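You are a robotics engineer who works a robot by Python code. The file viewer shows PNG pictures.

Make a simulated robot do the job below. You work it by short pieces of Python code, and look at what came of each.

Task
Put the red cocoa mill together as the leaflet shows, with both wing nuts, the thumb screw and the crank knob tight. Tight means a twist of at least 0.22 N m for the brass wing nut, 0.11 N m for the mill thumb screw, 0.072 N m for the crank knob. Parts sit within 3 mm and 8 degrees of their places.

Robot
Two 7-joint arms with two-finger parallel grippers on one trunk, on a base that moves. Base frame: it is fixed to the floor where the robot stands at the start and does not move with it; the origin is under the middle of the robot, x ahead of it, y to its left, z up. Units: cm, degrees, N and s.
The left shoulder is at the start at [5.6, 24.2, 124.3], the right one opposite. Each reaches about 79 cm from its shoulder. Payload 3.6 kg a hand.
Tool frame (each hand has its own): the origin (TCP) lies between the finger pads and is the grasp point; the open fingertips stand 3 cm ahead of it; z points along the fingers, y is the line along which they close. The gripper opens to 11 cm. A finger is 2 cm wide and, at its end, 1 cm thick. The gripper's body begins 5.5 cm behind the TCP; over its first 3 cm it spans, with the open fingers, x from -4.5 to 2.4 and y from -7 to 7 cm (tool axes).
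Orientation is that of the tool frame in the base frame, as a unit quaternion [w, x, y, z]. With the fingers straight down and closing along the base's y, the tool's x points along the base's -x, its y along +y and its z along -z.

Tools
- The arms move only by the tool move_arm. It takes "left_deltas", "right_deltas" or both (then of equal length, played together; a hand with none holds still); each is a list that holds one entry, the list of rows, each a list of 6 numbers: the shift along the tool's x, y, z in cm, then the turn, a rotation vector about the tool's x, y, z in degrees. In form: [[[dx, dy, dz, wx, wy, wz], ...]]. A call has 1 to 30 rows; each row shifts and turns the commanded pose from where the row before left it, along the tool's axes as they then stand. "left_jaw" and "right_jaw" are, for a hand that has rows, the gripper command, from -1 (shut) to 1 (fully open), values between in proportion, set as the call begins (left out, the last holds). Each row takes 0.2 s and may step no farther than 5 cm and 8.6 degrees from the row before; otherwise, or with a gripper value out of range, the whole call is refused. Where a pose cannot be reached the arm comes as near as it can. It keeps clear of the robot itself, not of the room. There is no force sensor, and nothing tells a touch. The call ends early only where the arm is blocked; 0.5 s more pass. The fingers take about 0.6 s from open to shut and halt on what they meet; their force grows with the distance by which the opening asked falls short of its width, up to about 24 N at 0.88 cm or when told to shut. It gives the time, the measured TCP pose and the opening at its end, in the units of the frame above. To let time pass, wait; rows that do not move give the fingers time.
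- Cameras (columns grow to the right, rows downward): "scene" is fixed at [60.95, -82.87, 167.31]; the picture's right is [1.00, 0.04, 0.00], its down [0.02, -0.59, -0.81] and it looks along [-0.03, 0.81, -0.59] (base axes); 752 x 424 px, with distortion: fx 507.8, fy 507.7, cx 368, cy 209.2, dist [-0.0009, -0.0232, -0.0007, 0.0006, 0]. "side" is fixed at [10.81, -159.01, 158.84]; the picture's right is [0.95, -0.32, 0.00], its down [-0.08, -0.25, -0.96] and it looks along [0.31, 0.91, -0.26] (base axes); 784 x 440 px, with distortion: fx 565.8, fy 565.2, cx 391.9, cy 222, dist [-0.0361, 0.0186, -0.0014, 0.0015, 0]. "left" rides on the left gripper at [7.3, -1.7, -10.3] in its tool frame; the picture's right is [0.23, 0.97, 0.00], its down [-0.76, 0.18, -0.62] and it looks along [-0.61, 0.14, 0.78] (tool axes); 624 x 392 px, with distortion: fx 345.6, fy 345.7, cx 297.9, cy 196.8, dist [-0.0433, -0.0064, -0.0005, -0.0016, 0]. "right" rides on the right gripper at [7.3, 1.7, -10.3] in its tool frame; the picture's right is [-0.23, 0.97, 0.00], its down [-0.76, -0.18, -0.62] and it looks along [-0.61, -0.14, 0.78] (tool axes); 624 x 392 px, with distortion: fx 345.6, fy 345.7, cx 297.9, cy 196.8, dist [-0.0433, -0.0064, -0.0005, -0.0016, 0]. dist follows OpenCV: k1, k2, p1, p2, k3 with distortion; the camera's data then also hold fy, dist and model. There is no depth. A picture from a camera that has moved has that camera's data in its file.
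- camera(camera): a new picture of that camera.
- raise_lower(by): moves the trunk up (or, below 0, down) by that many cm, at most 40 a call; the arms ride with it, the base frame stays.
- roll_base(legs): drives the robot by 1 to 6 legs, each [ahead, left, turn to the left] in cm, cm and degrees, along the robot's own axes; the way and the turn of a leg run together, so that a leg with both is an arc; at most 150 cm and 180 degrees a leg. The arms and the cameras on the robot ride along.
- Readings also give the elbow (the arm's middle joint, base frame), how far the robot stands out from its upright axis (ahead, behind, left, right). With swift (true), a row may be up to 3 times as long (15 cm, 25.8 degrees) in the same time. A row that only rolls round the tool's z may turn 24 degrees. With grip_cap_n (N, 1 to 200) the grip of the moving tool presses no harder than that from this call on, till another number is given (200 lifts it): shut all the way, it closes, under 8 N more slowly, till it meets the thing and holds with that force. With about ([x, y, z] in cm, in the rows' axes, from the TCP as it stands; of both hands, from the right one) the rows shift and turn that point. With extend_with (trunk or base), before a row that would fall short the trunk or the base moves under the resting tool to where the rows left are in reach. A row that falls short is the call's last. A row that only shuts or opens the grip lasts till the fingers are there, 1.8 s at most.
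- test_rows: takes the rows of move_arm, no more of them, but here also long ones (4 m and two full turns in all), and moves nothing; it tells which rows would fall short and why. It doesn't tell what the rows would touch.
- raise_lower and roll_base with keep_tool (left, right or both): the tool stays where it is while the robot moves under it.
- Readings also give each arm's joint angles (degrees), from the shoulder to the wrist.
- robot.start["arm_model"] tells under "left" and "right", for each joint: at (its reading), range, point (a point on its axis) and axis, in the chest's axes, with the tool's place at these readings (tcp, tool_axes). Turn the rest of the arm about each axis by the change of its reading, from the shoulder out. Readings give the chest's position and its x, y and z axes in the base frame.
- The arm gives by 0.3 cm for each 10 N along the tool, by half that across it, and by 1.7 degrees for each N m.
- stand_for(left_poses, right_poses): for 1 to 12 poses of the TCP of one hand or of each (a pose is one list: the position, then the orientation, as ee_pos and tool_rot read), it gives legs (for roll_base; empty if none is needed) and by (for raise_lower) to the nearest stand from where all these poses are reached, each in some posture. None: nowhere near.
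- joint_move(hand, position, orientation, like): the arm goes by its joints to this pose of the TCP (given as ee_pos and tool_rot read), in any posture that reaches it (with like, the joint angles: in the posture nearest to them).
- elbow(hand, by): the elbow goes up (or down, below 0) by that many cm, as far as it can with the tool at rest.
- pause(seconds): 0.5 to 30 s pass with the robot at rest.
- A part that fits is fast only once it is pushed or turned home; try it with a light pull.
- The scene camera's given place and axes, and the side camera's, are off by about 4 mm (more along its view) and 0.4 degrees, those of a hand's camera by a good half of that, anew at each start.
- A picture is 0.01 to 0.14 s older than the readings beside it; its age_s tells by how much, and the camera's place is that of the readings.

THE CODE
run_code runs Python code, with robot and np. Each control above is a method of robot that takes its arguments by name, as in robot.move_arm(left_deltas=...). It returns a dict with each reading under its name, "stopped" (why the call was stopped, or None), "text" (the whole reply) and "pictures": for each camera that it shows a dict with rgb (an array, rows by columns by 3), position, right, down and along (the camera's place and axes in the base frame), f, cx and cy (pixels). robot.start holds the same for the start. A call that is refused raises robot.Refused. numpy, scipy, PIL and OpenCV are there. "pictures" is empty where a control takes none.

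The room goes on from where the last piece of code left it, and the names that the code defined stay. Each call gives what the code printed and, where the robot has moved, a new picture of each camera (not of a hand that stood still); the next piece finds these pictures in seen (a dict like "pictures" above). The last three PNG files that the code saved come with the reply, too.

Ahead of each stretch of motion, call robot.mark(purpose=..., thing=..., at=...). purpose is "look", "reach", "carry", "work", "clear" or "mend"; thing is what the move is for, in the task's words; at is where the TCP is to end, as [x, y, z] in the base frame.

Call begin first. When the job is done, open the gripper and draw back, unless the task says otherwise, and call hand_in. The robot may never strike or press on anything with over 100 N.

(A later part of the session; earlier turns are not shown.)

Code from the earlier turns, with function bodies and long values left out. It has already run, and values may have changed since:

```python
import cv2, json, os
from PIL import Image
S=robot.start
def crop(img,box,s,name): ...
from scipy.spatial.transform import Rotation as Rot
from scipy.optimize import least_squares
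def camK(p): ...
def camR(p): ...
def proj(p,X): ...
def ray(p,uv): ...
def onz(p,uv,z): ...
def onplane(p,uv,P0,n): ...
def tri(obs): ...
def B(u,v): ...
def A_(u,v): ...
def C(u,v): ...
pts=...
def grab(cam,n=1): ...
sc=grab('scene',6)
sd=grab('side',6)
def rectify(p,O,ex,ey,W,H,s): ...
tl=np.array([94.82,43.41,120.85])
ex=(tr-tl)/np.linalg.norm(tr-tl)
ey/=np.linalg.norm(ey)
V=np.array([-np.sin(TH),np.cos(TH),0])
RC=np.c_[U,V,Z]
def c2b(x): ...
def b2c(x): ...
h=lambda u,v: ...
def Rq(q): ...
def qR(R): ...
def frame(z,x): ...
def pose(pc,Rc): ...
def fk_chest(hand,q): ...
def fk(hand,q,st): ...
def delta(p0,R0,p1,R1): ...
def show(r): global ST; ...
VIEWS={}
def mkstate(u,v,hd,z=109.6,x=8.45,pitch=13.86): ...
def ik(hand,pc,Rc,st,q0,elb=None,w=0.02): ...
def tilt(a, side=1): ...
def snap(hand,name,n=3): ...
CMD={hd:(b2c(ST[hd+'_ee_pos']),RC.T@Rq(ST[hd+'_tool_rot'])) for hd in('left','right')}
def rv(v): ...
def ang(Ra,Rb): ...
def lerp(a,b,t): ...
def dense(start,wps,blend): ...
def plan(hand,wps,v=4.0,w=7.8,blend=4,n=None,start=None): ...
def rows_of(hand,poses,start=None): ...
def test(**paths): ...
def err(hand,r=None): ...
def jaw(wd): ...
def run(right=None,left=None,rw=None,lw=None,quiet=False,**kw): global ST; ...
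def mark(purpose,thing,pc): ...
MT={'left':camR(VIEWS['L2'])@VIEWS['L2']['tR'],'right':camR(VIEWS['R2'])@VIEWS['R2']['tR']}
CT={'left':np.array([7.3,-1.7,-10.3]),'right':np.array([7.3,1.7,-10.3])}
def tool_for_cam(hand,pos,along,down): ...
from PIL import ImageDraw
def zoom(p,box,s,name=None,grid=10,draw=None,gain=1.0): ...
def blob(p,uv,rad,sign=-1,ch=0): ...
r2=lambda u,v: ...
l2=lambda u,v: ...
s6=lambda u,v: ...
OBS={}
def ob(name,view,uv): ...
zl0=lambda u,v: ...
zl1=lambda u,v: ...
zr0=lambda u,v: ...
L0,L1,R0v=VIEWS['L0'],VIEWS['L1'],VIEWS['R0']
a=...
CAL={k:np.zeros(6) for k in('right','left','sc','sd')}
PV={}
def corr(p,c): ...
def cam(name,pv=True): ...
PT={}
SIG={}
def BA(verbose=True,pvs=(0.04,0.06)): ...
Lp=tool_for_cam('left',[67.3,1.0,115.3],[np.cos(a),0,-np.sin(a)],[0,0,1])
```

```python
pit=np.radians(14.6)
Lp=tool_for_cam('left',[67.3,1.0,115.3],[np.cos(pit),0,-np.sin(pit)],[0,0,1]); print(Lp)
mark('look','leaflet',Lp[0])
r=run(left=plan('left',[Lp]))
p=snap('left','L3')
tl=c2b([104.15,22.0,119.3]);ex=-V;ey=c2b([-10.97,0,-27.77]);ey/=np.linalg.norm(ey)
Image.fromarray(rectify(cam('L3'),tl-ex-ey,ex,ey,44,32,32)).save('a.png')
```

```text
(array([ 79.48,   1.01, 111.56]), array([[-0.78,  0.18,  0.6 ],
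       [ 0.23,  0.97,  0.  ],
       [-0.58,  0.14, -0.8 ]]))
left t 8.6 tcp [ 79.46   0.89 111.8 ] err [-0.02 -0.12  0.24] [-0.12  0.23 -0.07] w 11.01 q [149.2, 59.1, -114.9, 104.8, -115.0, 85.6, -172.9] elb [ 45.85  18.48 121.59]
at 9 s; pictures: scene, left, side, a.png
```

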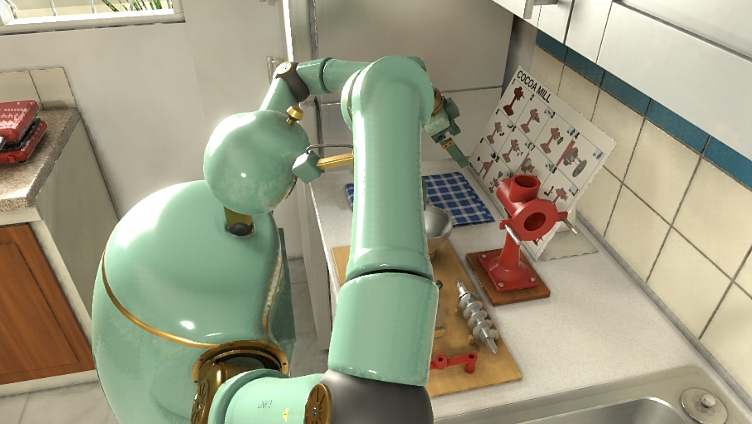

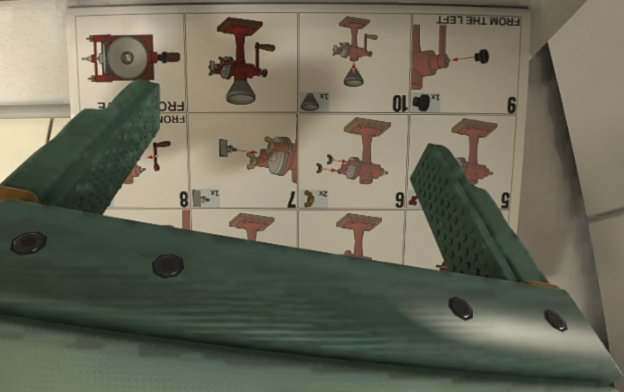

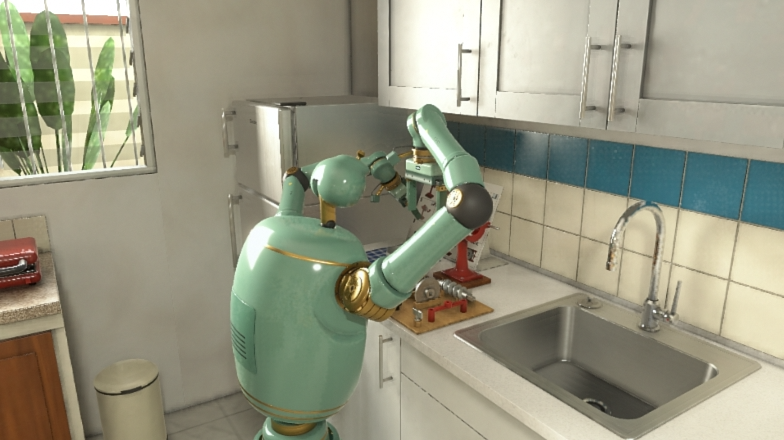

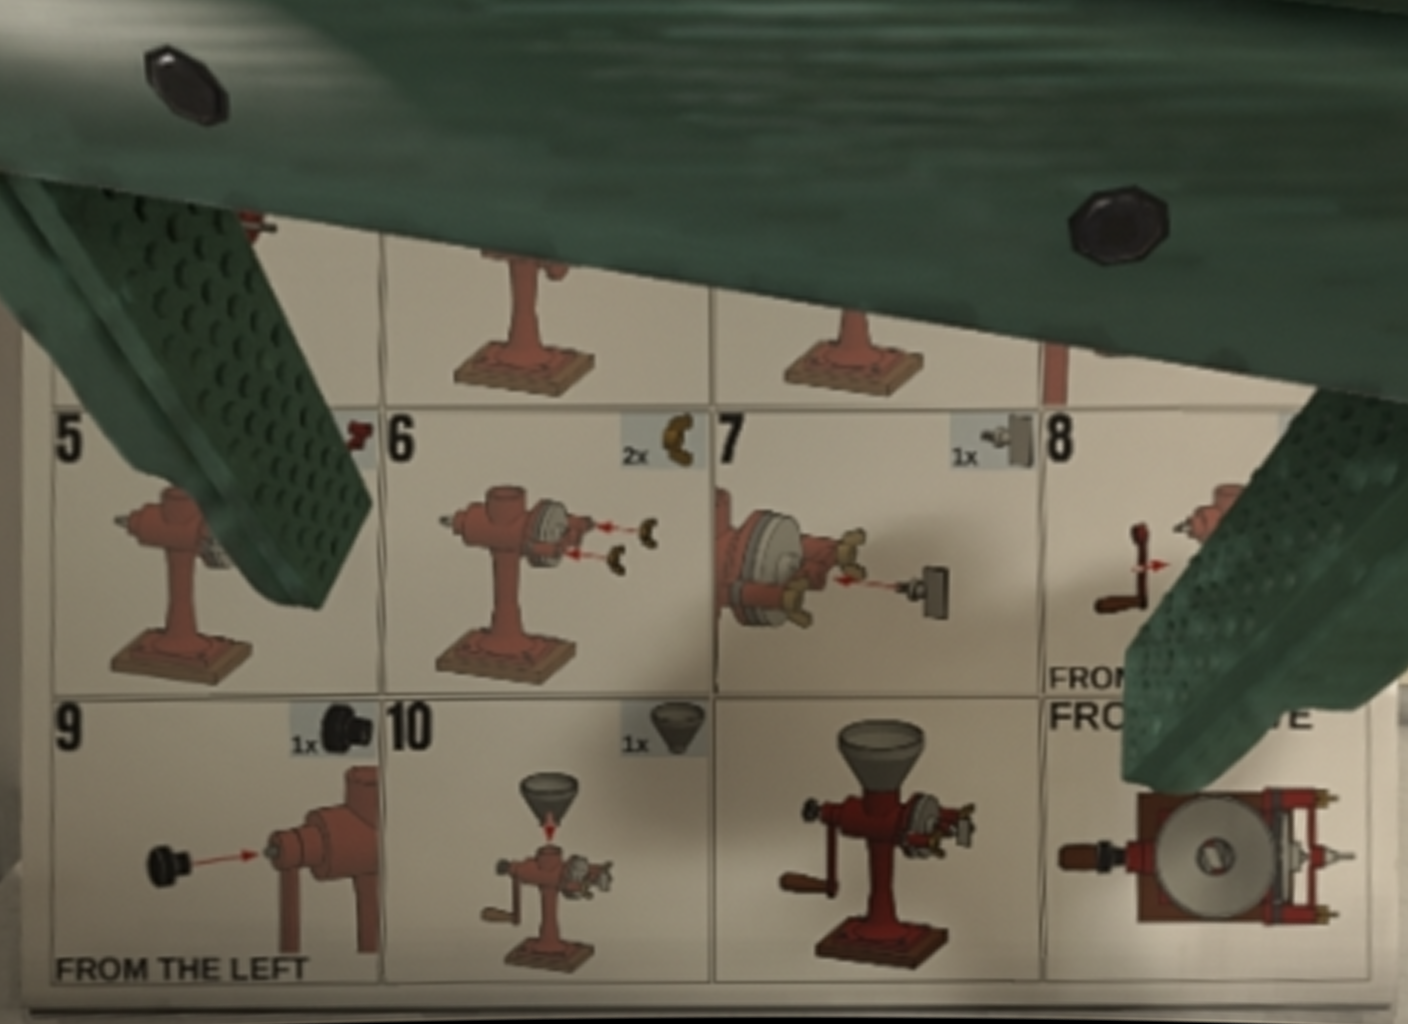

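```python
im=rectify(cam('L3'),tl+21*ex+20*ey,ex,ey,21,10,72); Image.fromarray(np.clip(im*1.7,0,255).astype(np.uint8)).save('a.png')
im=rectify(cam('L3'),tl+11*ex+11.5*ey,ex,ey,26,9,58); Image.fromarray(np.clip(im*1.5,0,255).astype(np.uint8)).save('b.png')
G=np.array([72.7,-43.1,95.5]); Rg=tilt(45)
mark('reach','auger',G)
Pr=plan('right',[(G-6*Rg[:,2],Rg)]); 
r=run(right=Pr,rw=3.6)
p=snap('right','R3'); zoom(p,(130,0,470,260),4,'c.png')
```

```text
right t 12.1 tcp [ 72.48 -47.69  99.69] err [-0.22 -0.35 -0.05] [-0.09  0.27  0.02] w 3.56 q [103.2, 56.8, -82.4, 103.7, -77.7, 76.7, -70.3] elb [ 50.77 -80.   109.58]
at 12 s; pictures: scene, right, side, a.png, b.png, c.png
```

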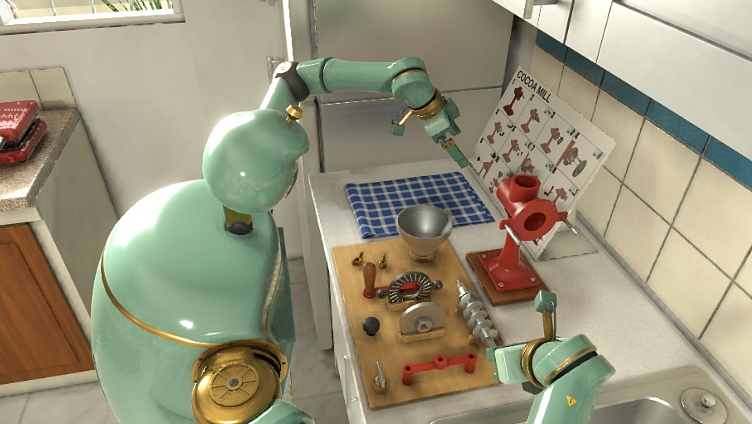

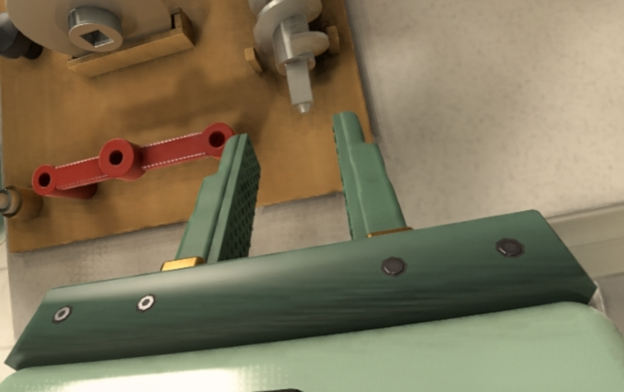

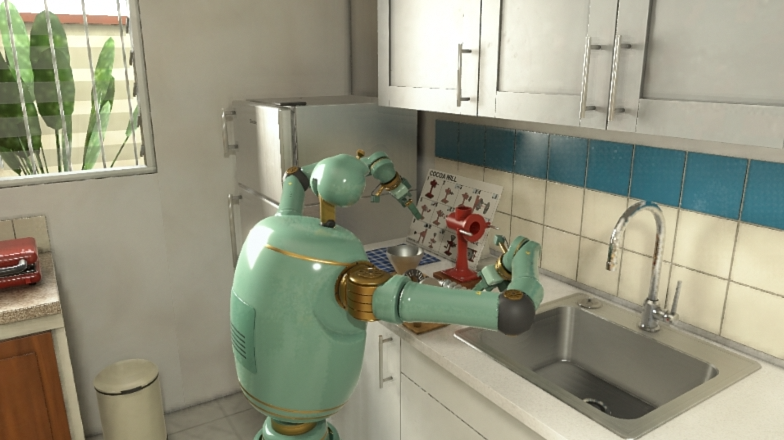

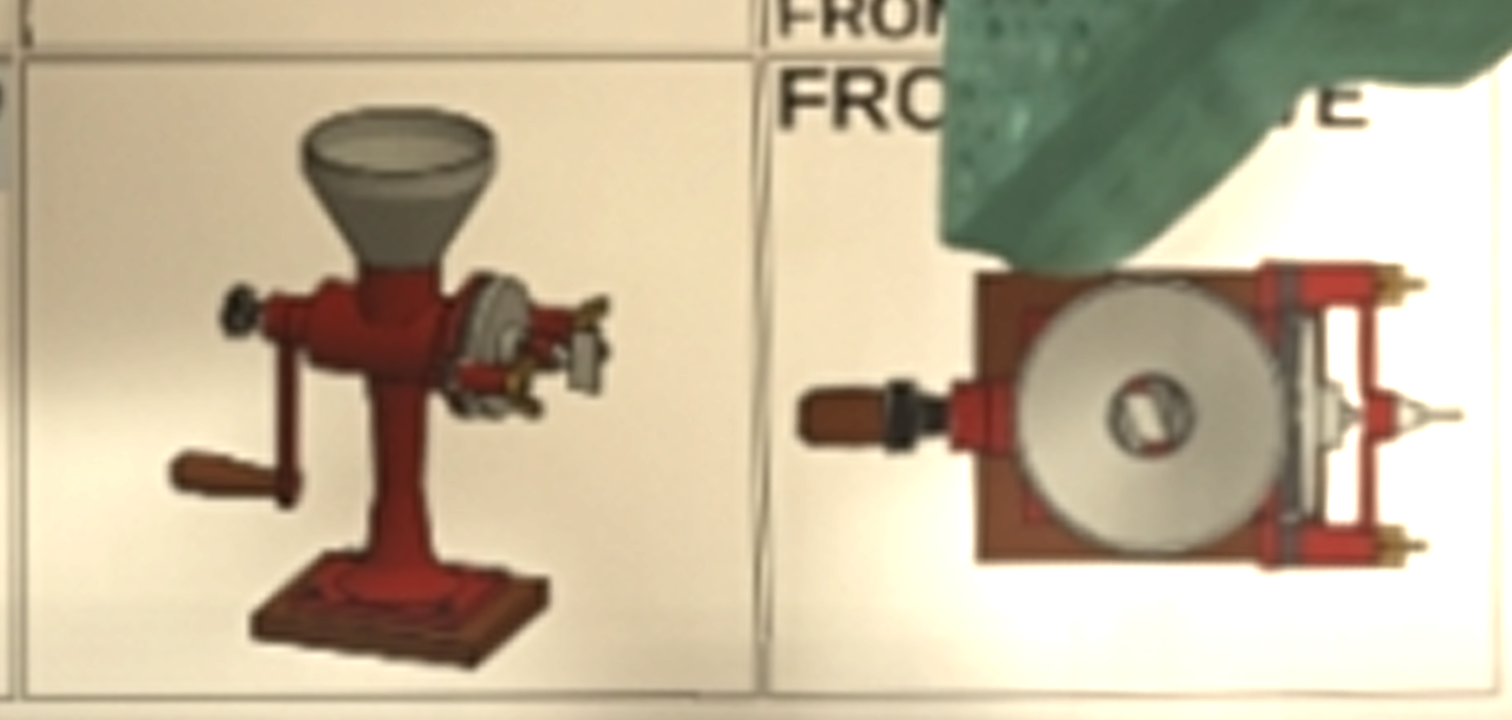

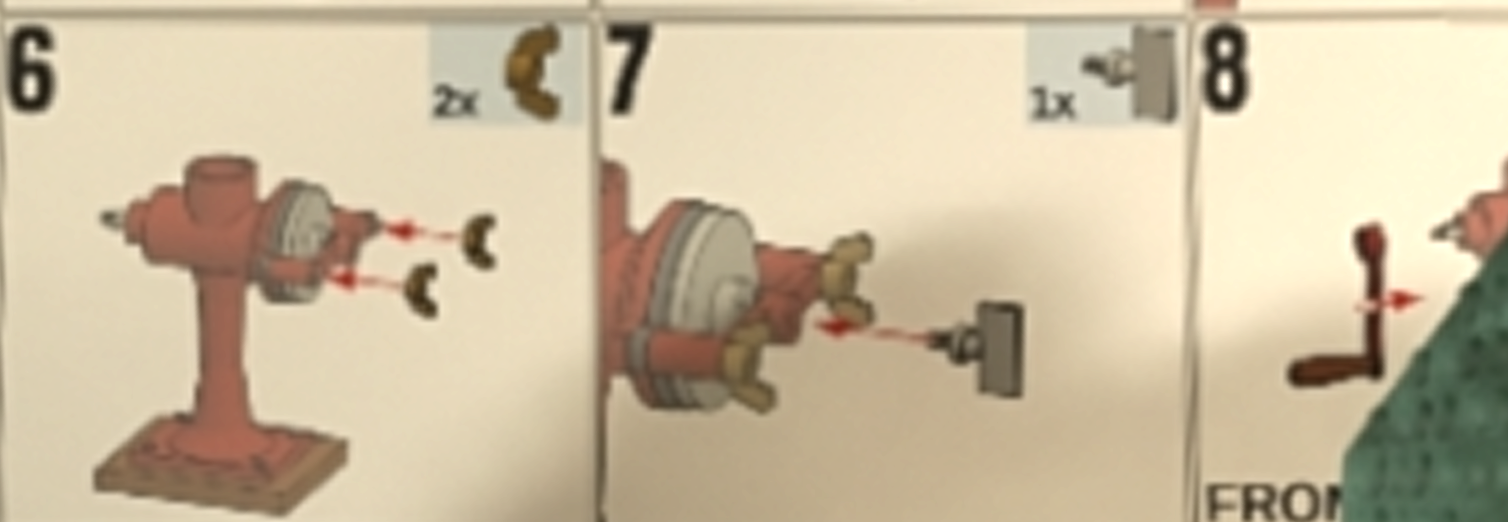

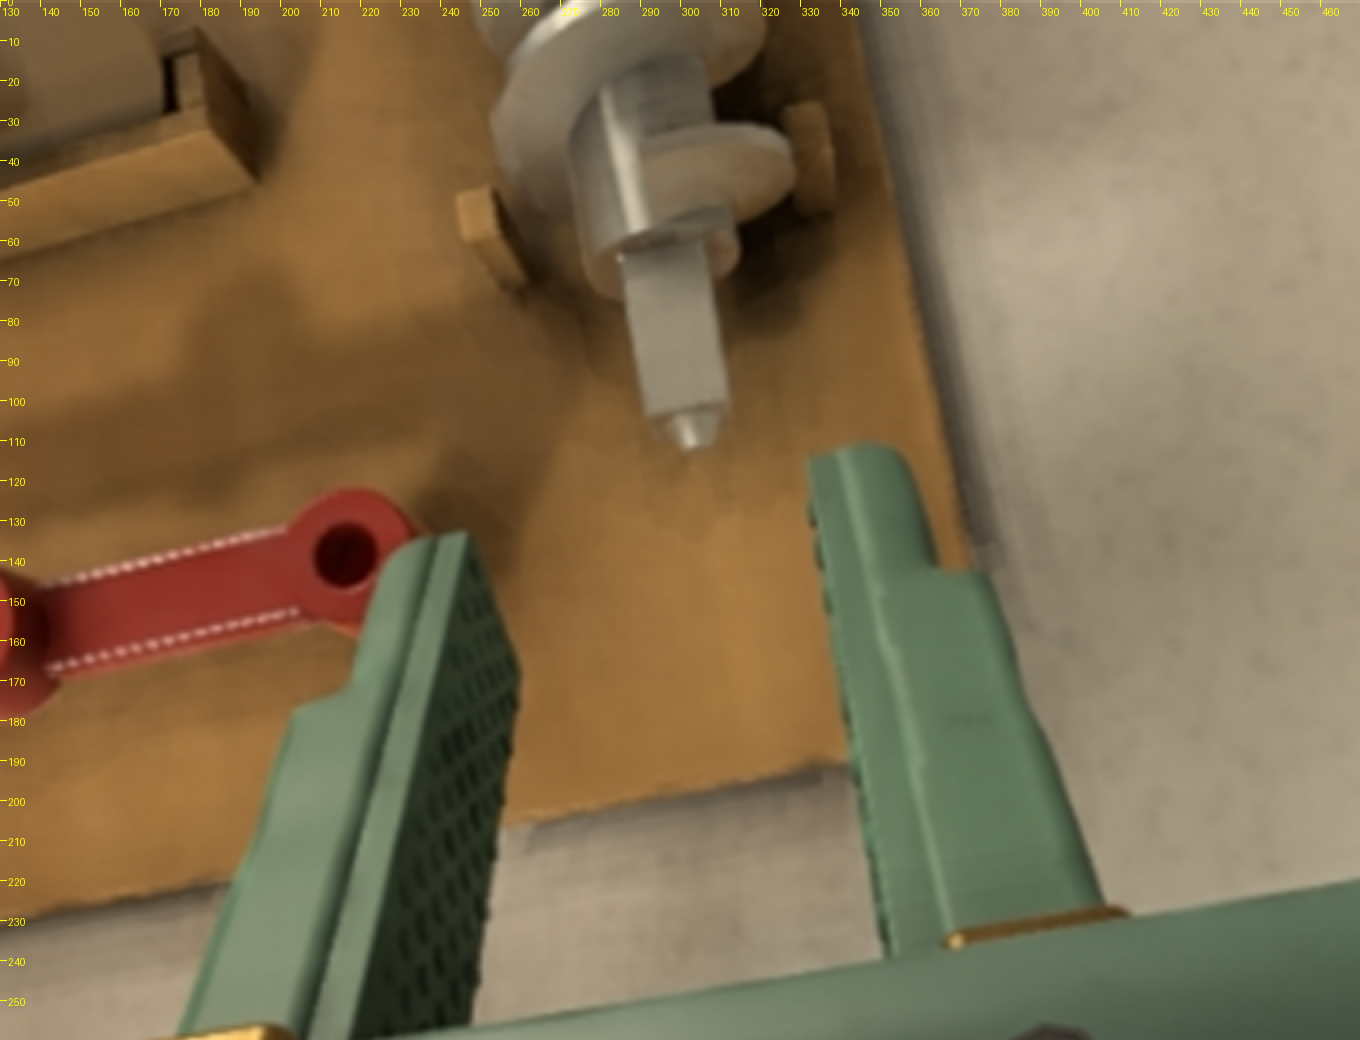

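```python
for k,s_ in (('R0',S),('L0',S)):
    hd=VIEWS[k]['hand']; VIEWS[k]['tp']=np.array(s_[hd+'_ee_pos']);VIEWS[k]['tR']=Rq(s_[hd+'_tool_rot'])
for k,v in VIEWS.items():
    if 'tp' in v: print(k,(v['tR'].T@(v['position']-v['tp'])).round(3),np.degrees(Rot.from_matrix((camR(v)@v['tR'])@MT[v['hand']].T).as_rotvec()).round(3))
r1=robot.camera(camera='right'); print(r1['text']); print({k:v for k,v in r1['pictures']['right'].items() if k!='rgb'}); print({k:v for k,v in seen['right'].items() if k!='rgb'})
p=VIEWS['R3']
for k in('b1','bC','b2'): ob(k,'R3',blob(p,proj(cam('R3'),c2b(PT[k]))[0],11)); print(OBS[k]['R3'])
ob('atip','R3',[130+698/4,447/4])
BA(['b1','bC','b2','atip','atail','bore','rv1','rv2','stud1 tip','stud2 tip'])
zoom(p,(0,0,260,260),5,'a.png')
```

```text
R0 [  7.44   1.75 -10.41] [-0.12 -0.15 -0.27]
L0 [  7.29  -1.61 -10.25] [-0.1   0.02 -0.03]
R2 [  7.35   1.68 -10.26] [0. 0. 0.]
L2 [  7.36  -1.8  -10.37] [0. 0. 0.]
L3 [  7.36  -1.76 -10.28] [ 0.08 -0.01 -0.04]
R3 [  7.27   1.7  -10.23] [-0.15 -0.12 -0.09]
taken
{'position': array([ 83.96, -30.63, 112.06]), 'right': array([ 0.98,  0.08, -0.16]), 'down': array([ 0.06, -0.99, -0.1 ]), 'along': array([-0.17,  0.09, -0.98]), 'f': 345.6, 'cx': 297.9, 'cy': 196.8, 'fy': 345.7, 'dist': array([-0.04, -0.01, -0.  , -0.  ,  0.  ]), 'model': 'radial', 'age_s': 0.102}
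{'position': array([ 83.96, -30.63, 112.06]), 'right': array([ 0.98,  0.08, -0.16]), 'down': array([ 0.06, -0.99, -0.1 ]), 'along': array([-0.17,  0.09, -0.98]), 'f': 345.6, 'cx': 297.9, 'cy': 196.8, 'fy': 345.7, 'dist': array([-0.04, -0.01, -0.  , -0.  ,  0.  ]), 'model': 'radial', 'age_s': 0.102}
[ 43.99 179.44]
[115.55 157.31]
[216.38 139.01]
right [ 0.01  0.04 -0.39 -0.21 -0.07  0.28] +- [0.11 0.1  0.15 0.14 0.12 0.14]
left [ 0.04  0.19  0.38 -0.13  0.06 -0.12] +- [0.15 0.13 0.15 0.15 0.14 0.13]
sc [-0.13 -0.09  1.04 -0.01  0.08  0.21] +- [0.27 0.29 0.3  0.16 0.15 0.19]
sd [ 0.14  0.15 -0.36 -0.2  -0.21  0.17] +- [0.34 0.36 0.56 0.13 0.12 0.22]
stud1 tip [ 78.58 -33.78 110.35] +- [0.28 0.61 0.45] {'sc': 0.0, 'sd': 0.0}
stud2 tip [ 89.8  -33.38 110.33] +- [0.38 0.69 0.5 ] {'sc': 0.0, 'sd': 0.1}
bore [ 84.18 -28.76 110.38] +- [0.33 0.71 0.49] {'sc': 0.1, 'sd': 0.1}
b1 [ 56.74 -43.94  95.24] +- [0.1  0.12 0.15] {'sc': 0.2, 'R2': 0.3, 'sd': 0.1, 'L0': 0.1, 'R0': 0.1, 'R3': 0.1}
bC [ 62.33 -43.92  96.09] +- [0.09 0.11 0.16] {'sc': 0.1, 'R2': 0.5, 'L2': 0.4, 'sd': 0.1, 'R0': 0.2, 'R3': 0.1}
b2 [ 67.88 -43.9   95.31] +- [0.09 0.12 0.17] {'sc': 0.4, 'R2': 0.1, 'L2': 0.0, 'sd': 0.3, 'R0': 0.2, 'R3': 0.1}
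atip [ 72.7  -43.06  94.15] +- [0.09 0.14 0.23] {'R2': 0.5, 'sc': 0.9, 'sd': 1.0, 'R0': 0.0, 'R3': 0.0}
atail [ 72.56 -24.59  94.13] +- [0.16 0.15 0.24] {'L2': 0.3, 'sc': 0.3, 'L0': 0.2, 'R0': 0.4}
rv1 [ 80.76 -27.59  94.01] +- [0.15 0.16 0.23] {'L2': 0.2, 'sc': 0.3}
rv2 [ 80.73 -18.73  94.03] +- [0.16 0.17 0.24] {'L2': 0.3, 'sc': 0.1, 'R0': 0.5}
cost 38.05884625207012 dof 94
at 12 s; pictures: a.png
```

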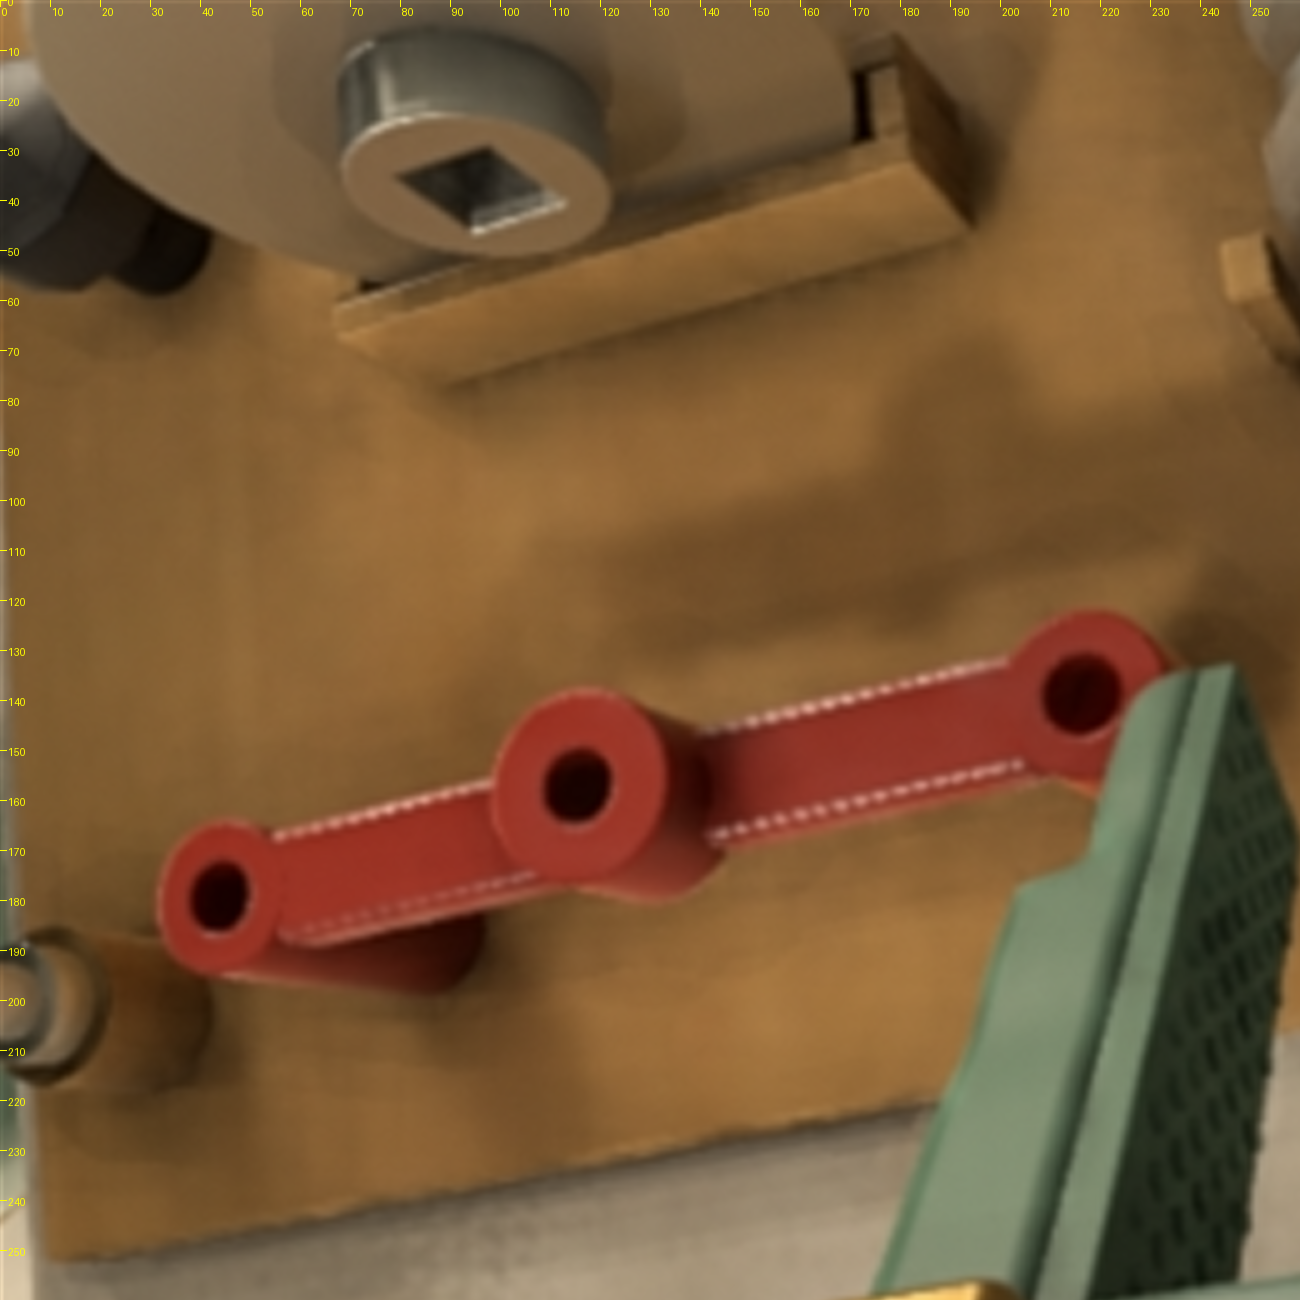

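```python
def nominalM(sgn,el=38.45):
    hd=np.array([-7.3,-1.7*sgn,0]);hd/=np.linalg.norm(hd); e=np.radians(el)
    al=hd*np.sin(e)+np.array([0,0,1])*np.cos(e); dn=hd*np.cos(e)-np.array([0,0,1])*np.sin(e); return np.array([np.cross(dn,al),dn,al])
MT={'right':nominalM(1),'left':nominalM(-1)}
def toolcam(hand,c=None):
    p=dict(VIEWS['R3' if hand=='right' else 'L3']); p['position']=CT[hand]; p['right'],p['down'],p['along']=MT[hand]
    return corr(p,CAL[hand] if c is None else c)
for k,v in VIEWS.items():
    if 'tp' in v: print(k,(v['tR'].T@(v['position']-v['tp'])).round(3),np.degrees(Rot.from_matrix((camR(v)@v['tR']).T@MT[v['hand']]).as_rotvec()).round(3))
def fing(hand,w):
    tc=toolcam(hand); out=[]
    for s in(1,-1):
        P=[[1,s*w/2,-3],[1,s*w/2,3],[-1,s*w/2,3],[-1,s*w/2,-3]]
        P=np.concatenate([np.linspace(a,b,8) for a,b in zip(P[:-1],P[1:])]); out.append((proj(tc,P),(255,0,255),'line'))
    return out
zoom(VIEWS['R3'],(200,90,400,270),6,'a.png',draw=fing('right',3.56))
zoom(VIEWS['R2'],(90,70,510,290),3.6,'b.png',draw=fing('right',11))
zoom(VIEWS['L2'],(80,60,500,290),3.6,'c.png',draw=fing('left',11))
```

```text
R0 [  7.44   1.75 -10.41] [-0.11 -0.07  0.12]
L0 [  7.29  -1.61 -10.25] [0.03 0.03 0.09]
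R2 [  7.35   1.68 -10.26] [ 0.2  -0.11  0.  ]
L2 [  7.36  -1.8  -10.37] [ 0.01 -0.07  0.06]
L3 [  7.36  -1.76 -10.28] [-0.04 -0.13  0.08]
R3 [  7.27   1.7  -10.23] [ 0.01 -0.   -0.  ]
at 12 s; pictures: a.png, b.png, c.png
```

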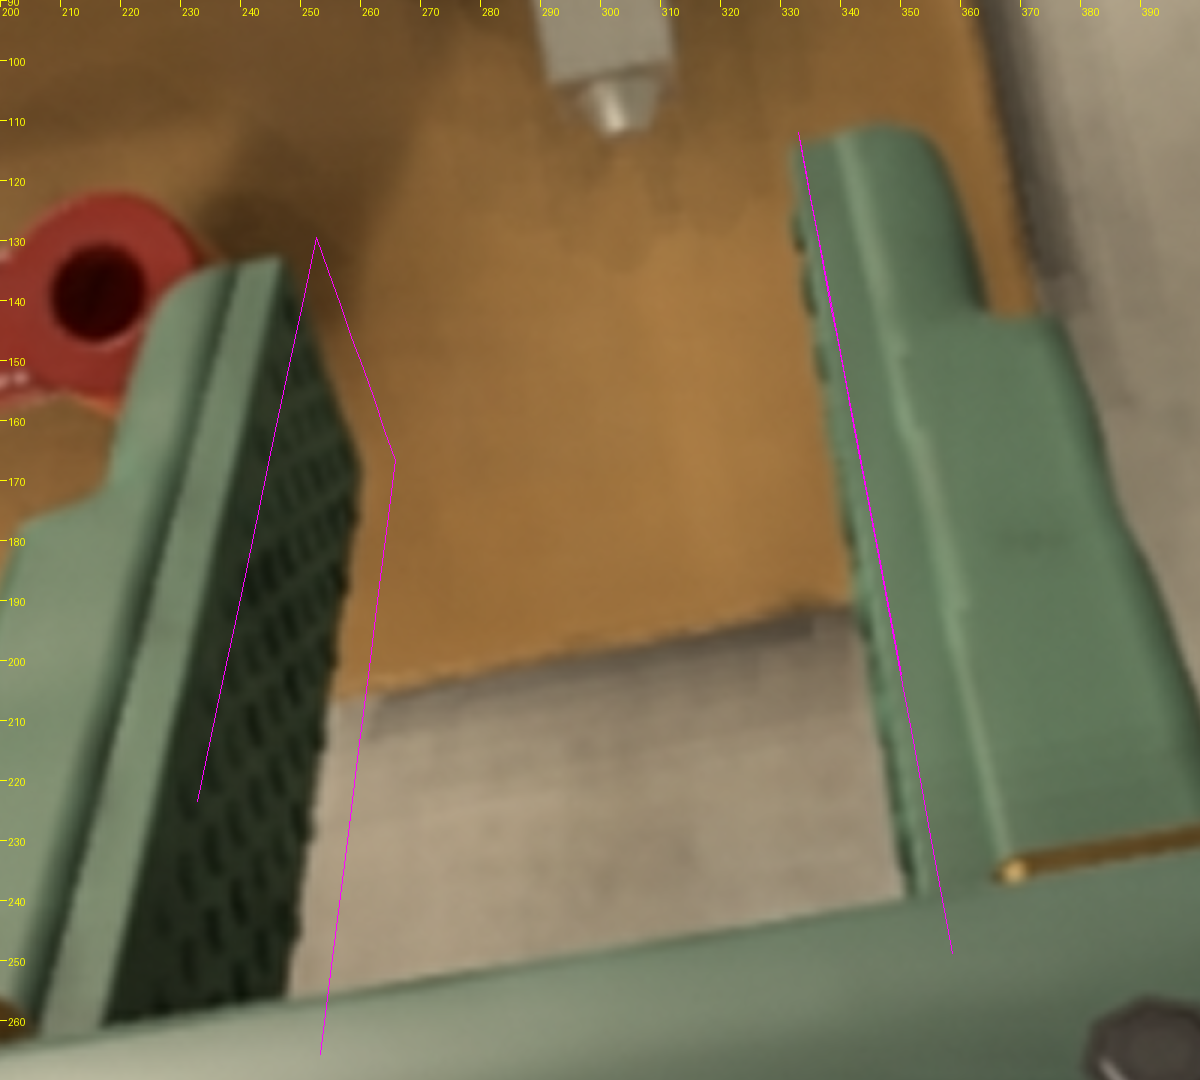

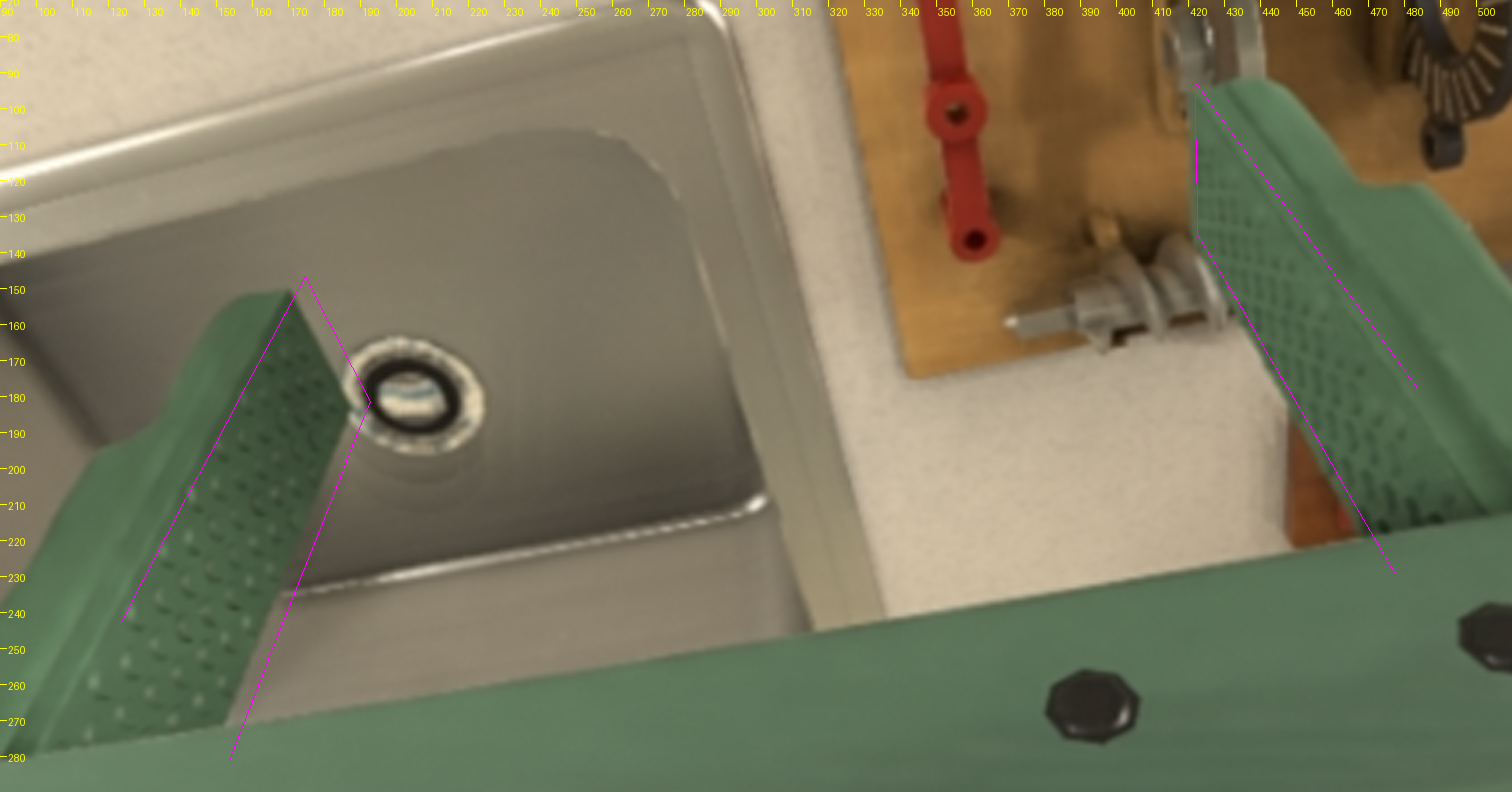

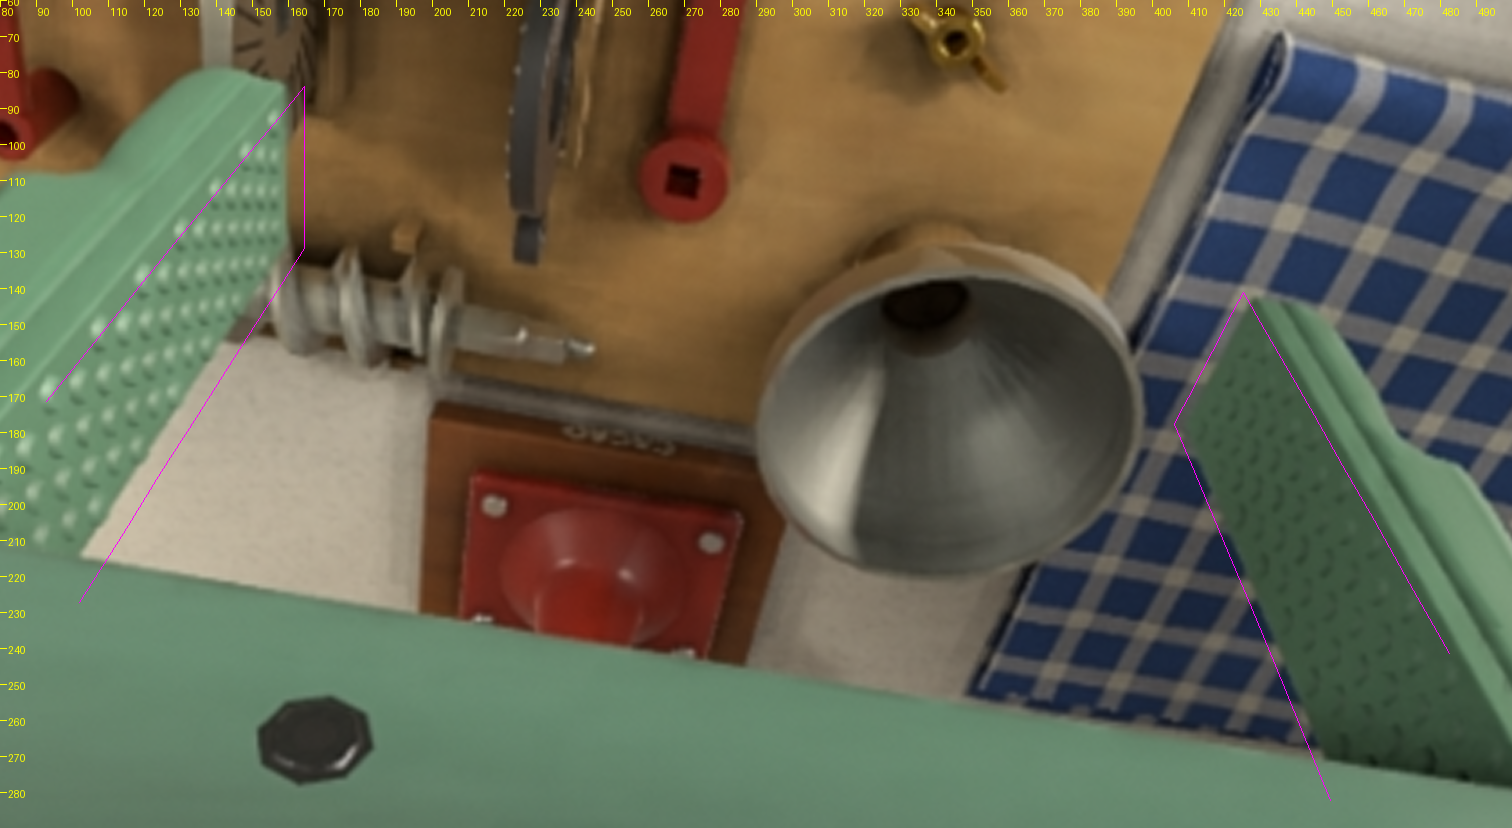

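```python
TOBS=[('right','f',(1,1,11.0),(420.8,95.3)),('right','f',(-1,1,11.0),(420.8,134.5)),('right','f',(1,-1,11.0),(170.8,150.6)),('right','f',(-1,-1,11.0),(187.2,182.2)),
('right','f',(1,1,3.56),(332,114.6)),('right','f',(1,-1,3.56),(246.9,132.6)),('right','f',(-1,-1,3.56),(260.2,167.5)),
('left','f',(1,-1,11.0),(159.4,83.5)),('left','f',(-1,-1,11.0),(159.5,128.5)),('left','f',(1,1,11.0),(428.5,142.5)),('left','f',(-1,1,11.0),(409.5,176.5))]
dr={'right':[],'left':[]}
for hd,vn,L in(('right','R0',[(62,314),(146,302),(393,267),(509,247)]),('left','L0',[(28,243),(168,265),(460,308),(556,320)])):
    for i,uv in enumerate(L):
        g=VIEWS[vn]['rgb'].astype(np.float32); x0,y0=uv[0]-24,uv[1]-18; sub=g[y0:y0+37,x0:x0+49]
        m=(sub[...,1]-sub[...,0])/(sub[...,1]+10); bg=np.median(m); w=np.clip(1-m/bg,0,1); w=(w>.5)*1.
        n_,lab=cv2.connectedComponents(w.astype(np.uint8)); w=lab==lab[18,24]
        yy,xx=np.nonzero(w); c=np.array([x0+xx.mean(),y0+yy.mean()]); print(hd,i,c,w.sum())
        TOBS.append((hd,'s',i,tuple(c)))
FG=np.array([1,.08,3, 2.4,-6.8,5.5,2.5])
def toolres(cal,g):
    out=[]
    for hd,ty,a,uv in TOBS:
        X=[a[0]*g[0],a[1]*(a[2]/2+g[1]),g[2]] if ty=='f' else [g[3],[-g[5],-g[6],g[6],g[5]][a],g[4]]
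        out.append((proj(toolcam(hd,cal[hd]),X)[0]-uv)/(.7 if ty=='f' else .7))
    return np.r_[np.concatenate(out),(g[0]-1)/.1,(g[2]-3)/.08,(g[3]-2.4)/.5]
def BA(verbose=True,pvs=(0.04,0.06)):
    global FG
    names=[k for k,o in OBS.items() if len(o)>=2]
    views=sorted({v for k in names for v in OBS[k]}); hv=[v for v in views if VIEWS[v]['hand'] in('right','left')]
    X0=np.array([tri([(cam(v),uv) for v,uv in OBS[k].items()])[0] for k in names]); ck=list(CAL)
    x0=np.r_[np.concatenate([CAL[k] for k in ck]),np.zeros(6*len(hv)),X0.ravel(),FG]
    pri=np.concatenate([np.r_[[.2]*3,[.22]*3] if k in('right','left') else np.r_[.4,.4,.9,[.4]*3] for k in ck]+[np.r_[[pvs[0]]*3,[pvs[1]]*3]]*len(hv))
    byv={v:[(i,OBS[k][v],SIG.get((k,v),SIG.get(k,.4))) for i,k in enumerate(names) if v in OBS[k]] for v in views}
    byv={v:(np.array([a[0] for a in b]),np.array([a[1] for a in b]),np.array([a[2] for a in b])[:,None]) for v,b in byv.items()}
    cache={}
    def f(x,raw=False):
        X=x[len(pri):-7].reshape(-1,3); res={}
        for v in views:
            c=x[6*ck.index(VIEWS[v]['hand']):][:6]
            if v in hv: c=c+x[24+6*hv.index(v):][:6]
            i,uv,sg=byv[v]; key=(v,c.tobytes(),X[i].tobytes())
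            if key not in cache: cache[key]=proj(corr(VIEWS[v],c),X[i])-uv
            e=cache[key]; res[v]=e if raw else e/sg/np.sqrt(np.sqrt(1+((e/sg)**2).sum(1,keepdims=True)/4))
        key=(x[:12].tobytes(),x[-7:].tobytes())
        if key not in cache: cache[key]=toolres({'right':x[:6],'left':x[6:12]},x[-7:])
        if raw: return res,cache[key]
        return np.r_[x[:len(pri)]/pri,np.concatenate([r.ravel() for r in res.values()]),cache[key]]
    s=least_squares(f,x0,method='trf',xtol=1e-6,ftol=1e-6); x=s.x; sg=np.sqrt(np.diag(np.linalg.inv(s.jac.T@s.jac)))
    for i,k in enumerate(ck): CAL[k]=x[6*i:6*i+6]; print(k,CAL[k],'+-',sg[6*i:6*i+6])
    for i,v in enumerate(hv): PV[v]=x[24+6*i:30+6*i]
    res,tr=f(x,True); FG=x[-7:]; print('FG',FG,'rms',np.sqrt((tr**2).mean()))
    for i,k in enumerate(names):
        PT[k]=b2c(x[len(pri)+3*i:][:3])
        if verbose is True or (verbose and k in verbose): print(k,PT[k],'+-',sg[len(pri)+3*i:][:3],{v:round(float(np.linalg.norm(res[v][list(byv[v][0]).index(i)])),1) for v in OBS[k]})
    print('cost',2*s.cost,'dof',len(s.fun)-len(x))
BA(['b1','bC','b2','atip','atail','bore','rv1','rv2','stud1 tip','stud2 tip','board_nr'])
c3=cam('R3')
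for uv in [(130+645/4,413/4),(130+730/4,400/4),(130+622/4,260/4),(130+703/4,243/4)]: print(b2c(onz(c3,np.array(uv),PT['atip'][2]+.5)))
```

```text
right 0 [ 62.01 314.13] 202
right 1 [145.97 302.89] 238
right 2 [393.5  266.33] 351
right 3 [509.9  247.75] 382
left 0 [ 28.16 243.04] 548
left 1 [167.37 265.55] 503
left 2 [464.6  308.03] 481
left 3 [558.47 318.82] 525
right [ 0.19 -0.04 -0.49 -0.31 -0.14  0.3 ] +- [0.02 0.05 0.08 0.1  0.07 0.07]
left [ 0.05  0.22  0.56 -0.07  0.09 -0.04] +- [0.02 0.05 0.07 0.11 0.07 0.06]
sc [-0.12 -0.12  1.11 -0.03  0.1   0.27] +- [0.25 0.28 0.26 0.15 0.14 0.17]
sd [ 0.08  0.15 -0.34 -0.21 -0.19  0.22] +- [0.33 0.35 0.53 0.13 0.11 0.2 ]
FG [ 0.95  0.12  3.    2.33 -6.51  4.61  2.54] rms 0.6849334813667349
board_nr [ 76.32 -47.29  91.57] +- [0.15 0.12 0.22] {'sc': 0.4, 'sd': 0.3, 'R2': 0.2, 'R0': 0.2}
stud1 tip [ 78.65 -33.72 110.27] +- [0.26 0.59 0.43] {'sc': 0.0, 'sd': 0.0}
stud2 tip [ 89.87 -33.33 110.25] +- [0.37 0.68 0.48] {'sc': 0.0, 'sd': 0.1}
bore [ 84.25 -28.7  110.3 ] +- [0.32 0.69 0.47] {'sc': 0.1, 'sd': 0.1}
b1 [ 56.76 -43.85  95.18] +- [0.06 0.05 0.09] {'sc': 0.1, 'R2': 0.1, 'sd': 0.1, 'L0': 0.1, 'R0': 0.0, 'R3': 0.1}
bC [ 62.38 -43.83  96.  ] +- [0.06 0.05 0.09] {'sc': 0.1, 'R2': 0.4, 'L2': 0.3, 'sd': 0.2, 'R0': 0.1, 'R3': 0.1}
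b2 [ 67.97 -43.8   95.17] +- [0.05 0.05 0.1 ] {'sc': 0.3, 'R2': 0.1, 'L2': 0.2, 'sd': 0.2, 'R0': 0.2, 'R3': 0.1}
atip [ 72.84 -42.96  93.99] +- [0.06 0.08 0.17] {'R2': 0.6, 'sc': 0.7, 'sd': 1.2, 'R0': 0.3, 'R3': 0.1}
atail [ 72.6  -24.52  94.06] +- [0.15 0.09 0.21] {'L2': 0.3, 'sc': 0.4, 'L0': 0.3, 'R0': 0.6}
rv1 [ 80.82 -27.51  93.89] +- [0.11 0.08 0.16] {'L2': 0.1, 'sc': 0.2}
rv2 [ 80.8  -18.66  93.93] +- [0.12 0.1  0.17] {'L2': 0.2, 'sc': 0.1, 'R0': 0.4}
cost 68.45377278582767 dof 128
[ 72.25 -42.5   94.49]
[ 73.43 -42.59  94.49]
[ 72.3  -40.24  94.49]
[ 73.45 -40.28  94.49]
at 12 s; pictures: none, as the robot has not moved
```

```python
def campose(hand,p):
    R=camR(p).T@MT[hand]; return b2c(p['position']-R@CT[hand]),RC.T@R
def readpose(hand,r=None):
    r=r or ST; return b2c(r[hand+'_ee_pos']),RC.T@Rq(r[hand+'_tool_rot'])
def perr(a,b): return np.r_[a[0]-b[0],np.degrees(Rot.from_matrix(a[1]@b[1].T).as_rotvec())]
def hold(hand,n=1): return [CMD[hand]]*n
CMD['right']=campose('right',VIEWS['R3'])
G=np.array([72.86,-43.27,95.4])
r=run(right=plan('right',[(G,Rg)],v=2.5)); print(list(r['pictures']))
p=snap('right','R4'); print('cam',perr(campose('right',p),CMD['right']))
zoom(p,(200,60,400,240),5,'a.png')
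r=run(right=hold('right'),rw=0)
p=snap('right','R5'); print('cam',perr(campose('right',p),CMD['right']))
zoom(p,(200,60,400,240),5,'b.png')
```

```text
right t 13.8 tcp [ 72.96 -43.22  95.54] err [0.1  0.05 0.14] [-0.22 -0.16  0.02] w 3.56 q [100.3, 51.0, -85.6, 104.4, -80.2, 67.4, -64.1] elb [ 53.23 -77.81 108.16]
[]
cam [-0.02  0.08  0.08 -0.34 -0.12  0.12]
right t 14.4 tcp [ 72.82 -43.24  95.57] err [-0.04  0.03  0.17] [-0.22 -0.16  0.02] w 1.19 q [100.3, 51.0, -85.6, 104.5, -80.2, 67.6, -64.1] elb [ 53.23 -77.81 108.16]
cam [ 0.02  0.06  0.21 -0.36 -0.08  0.02]
at 14 s; pictures: scene, right, side, a.png, b.png
```

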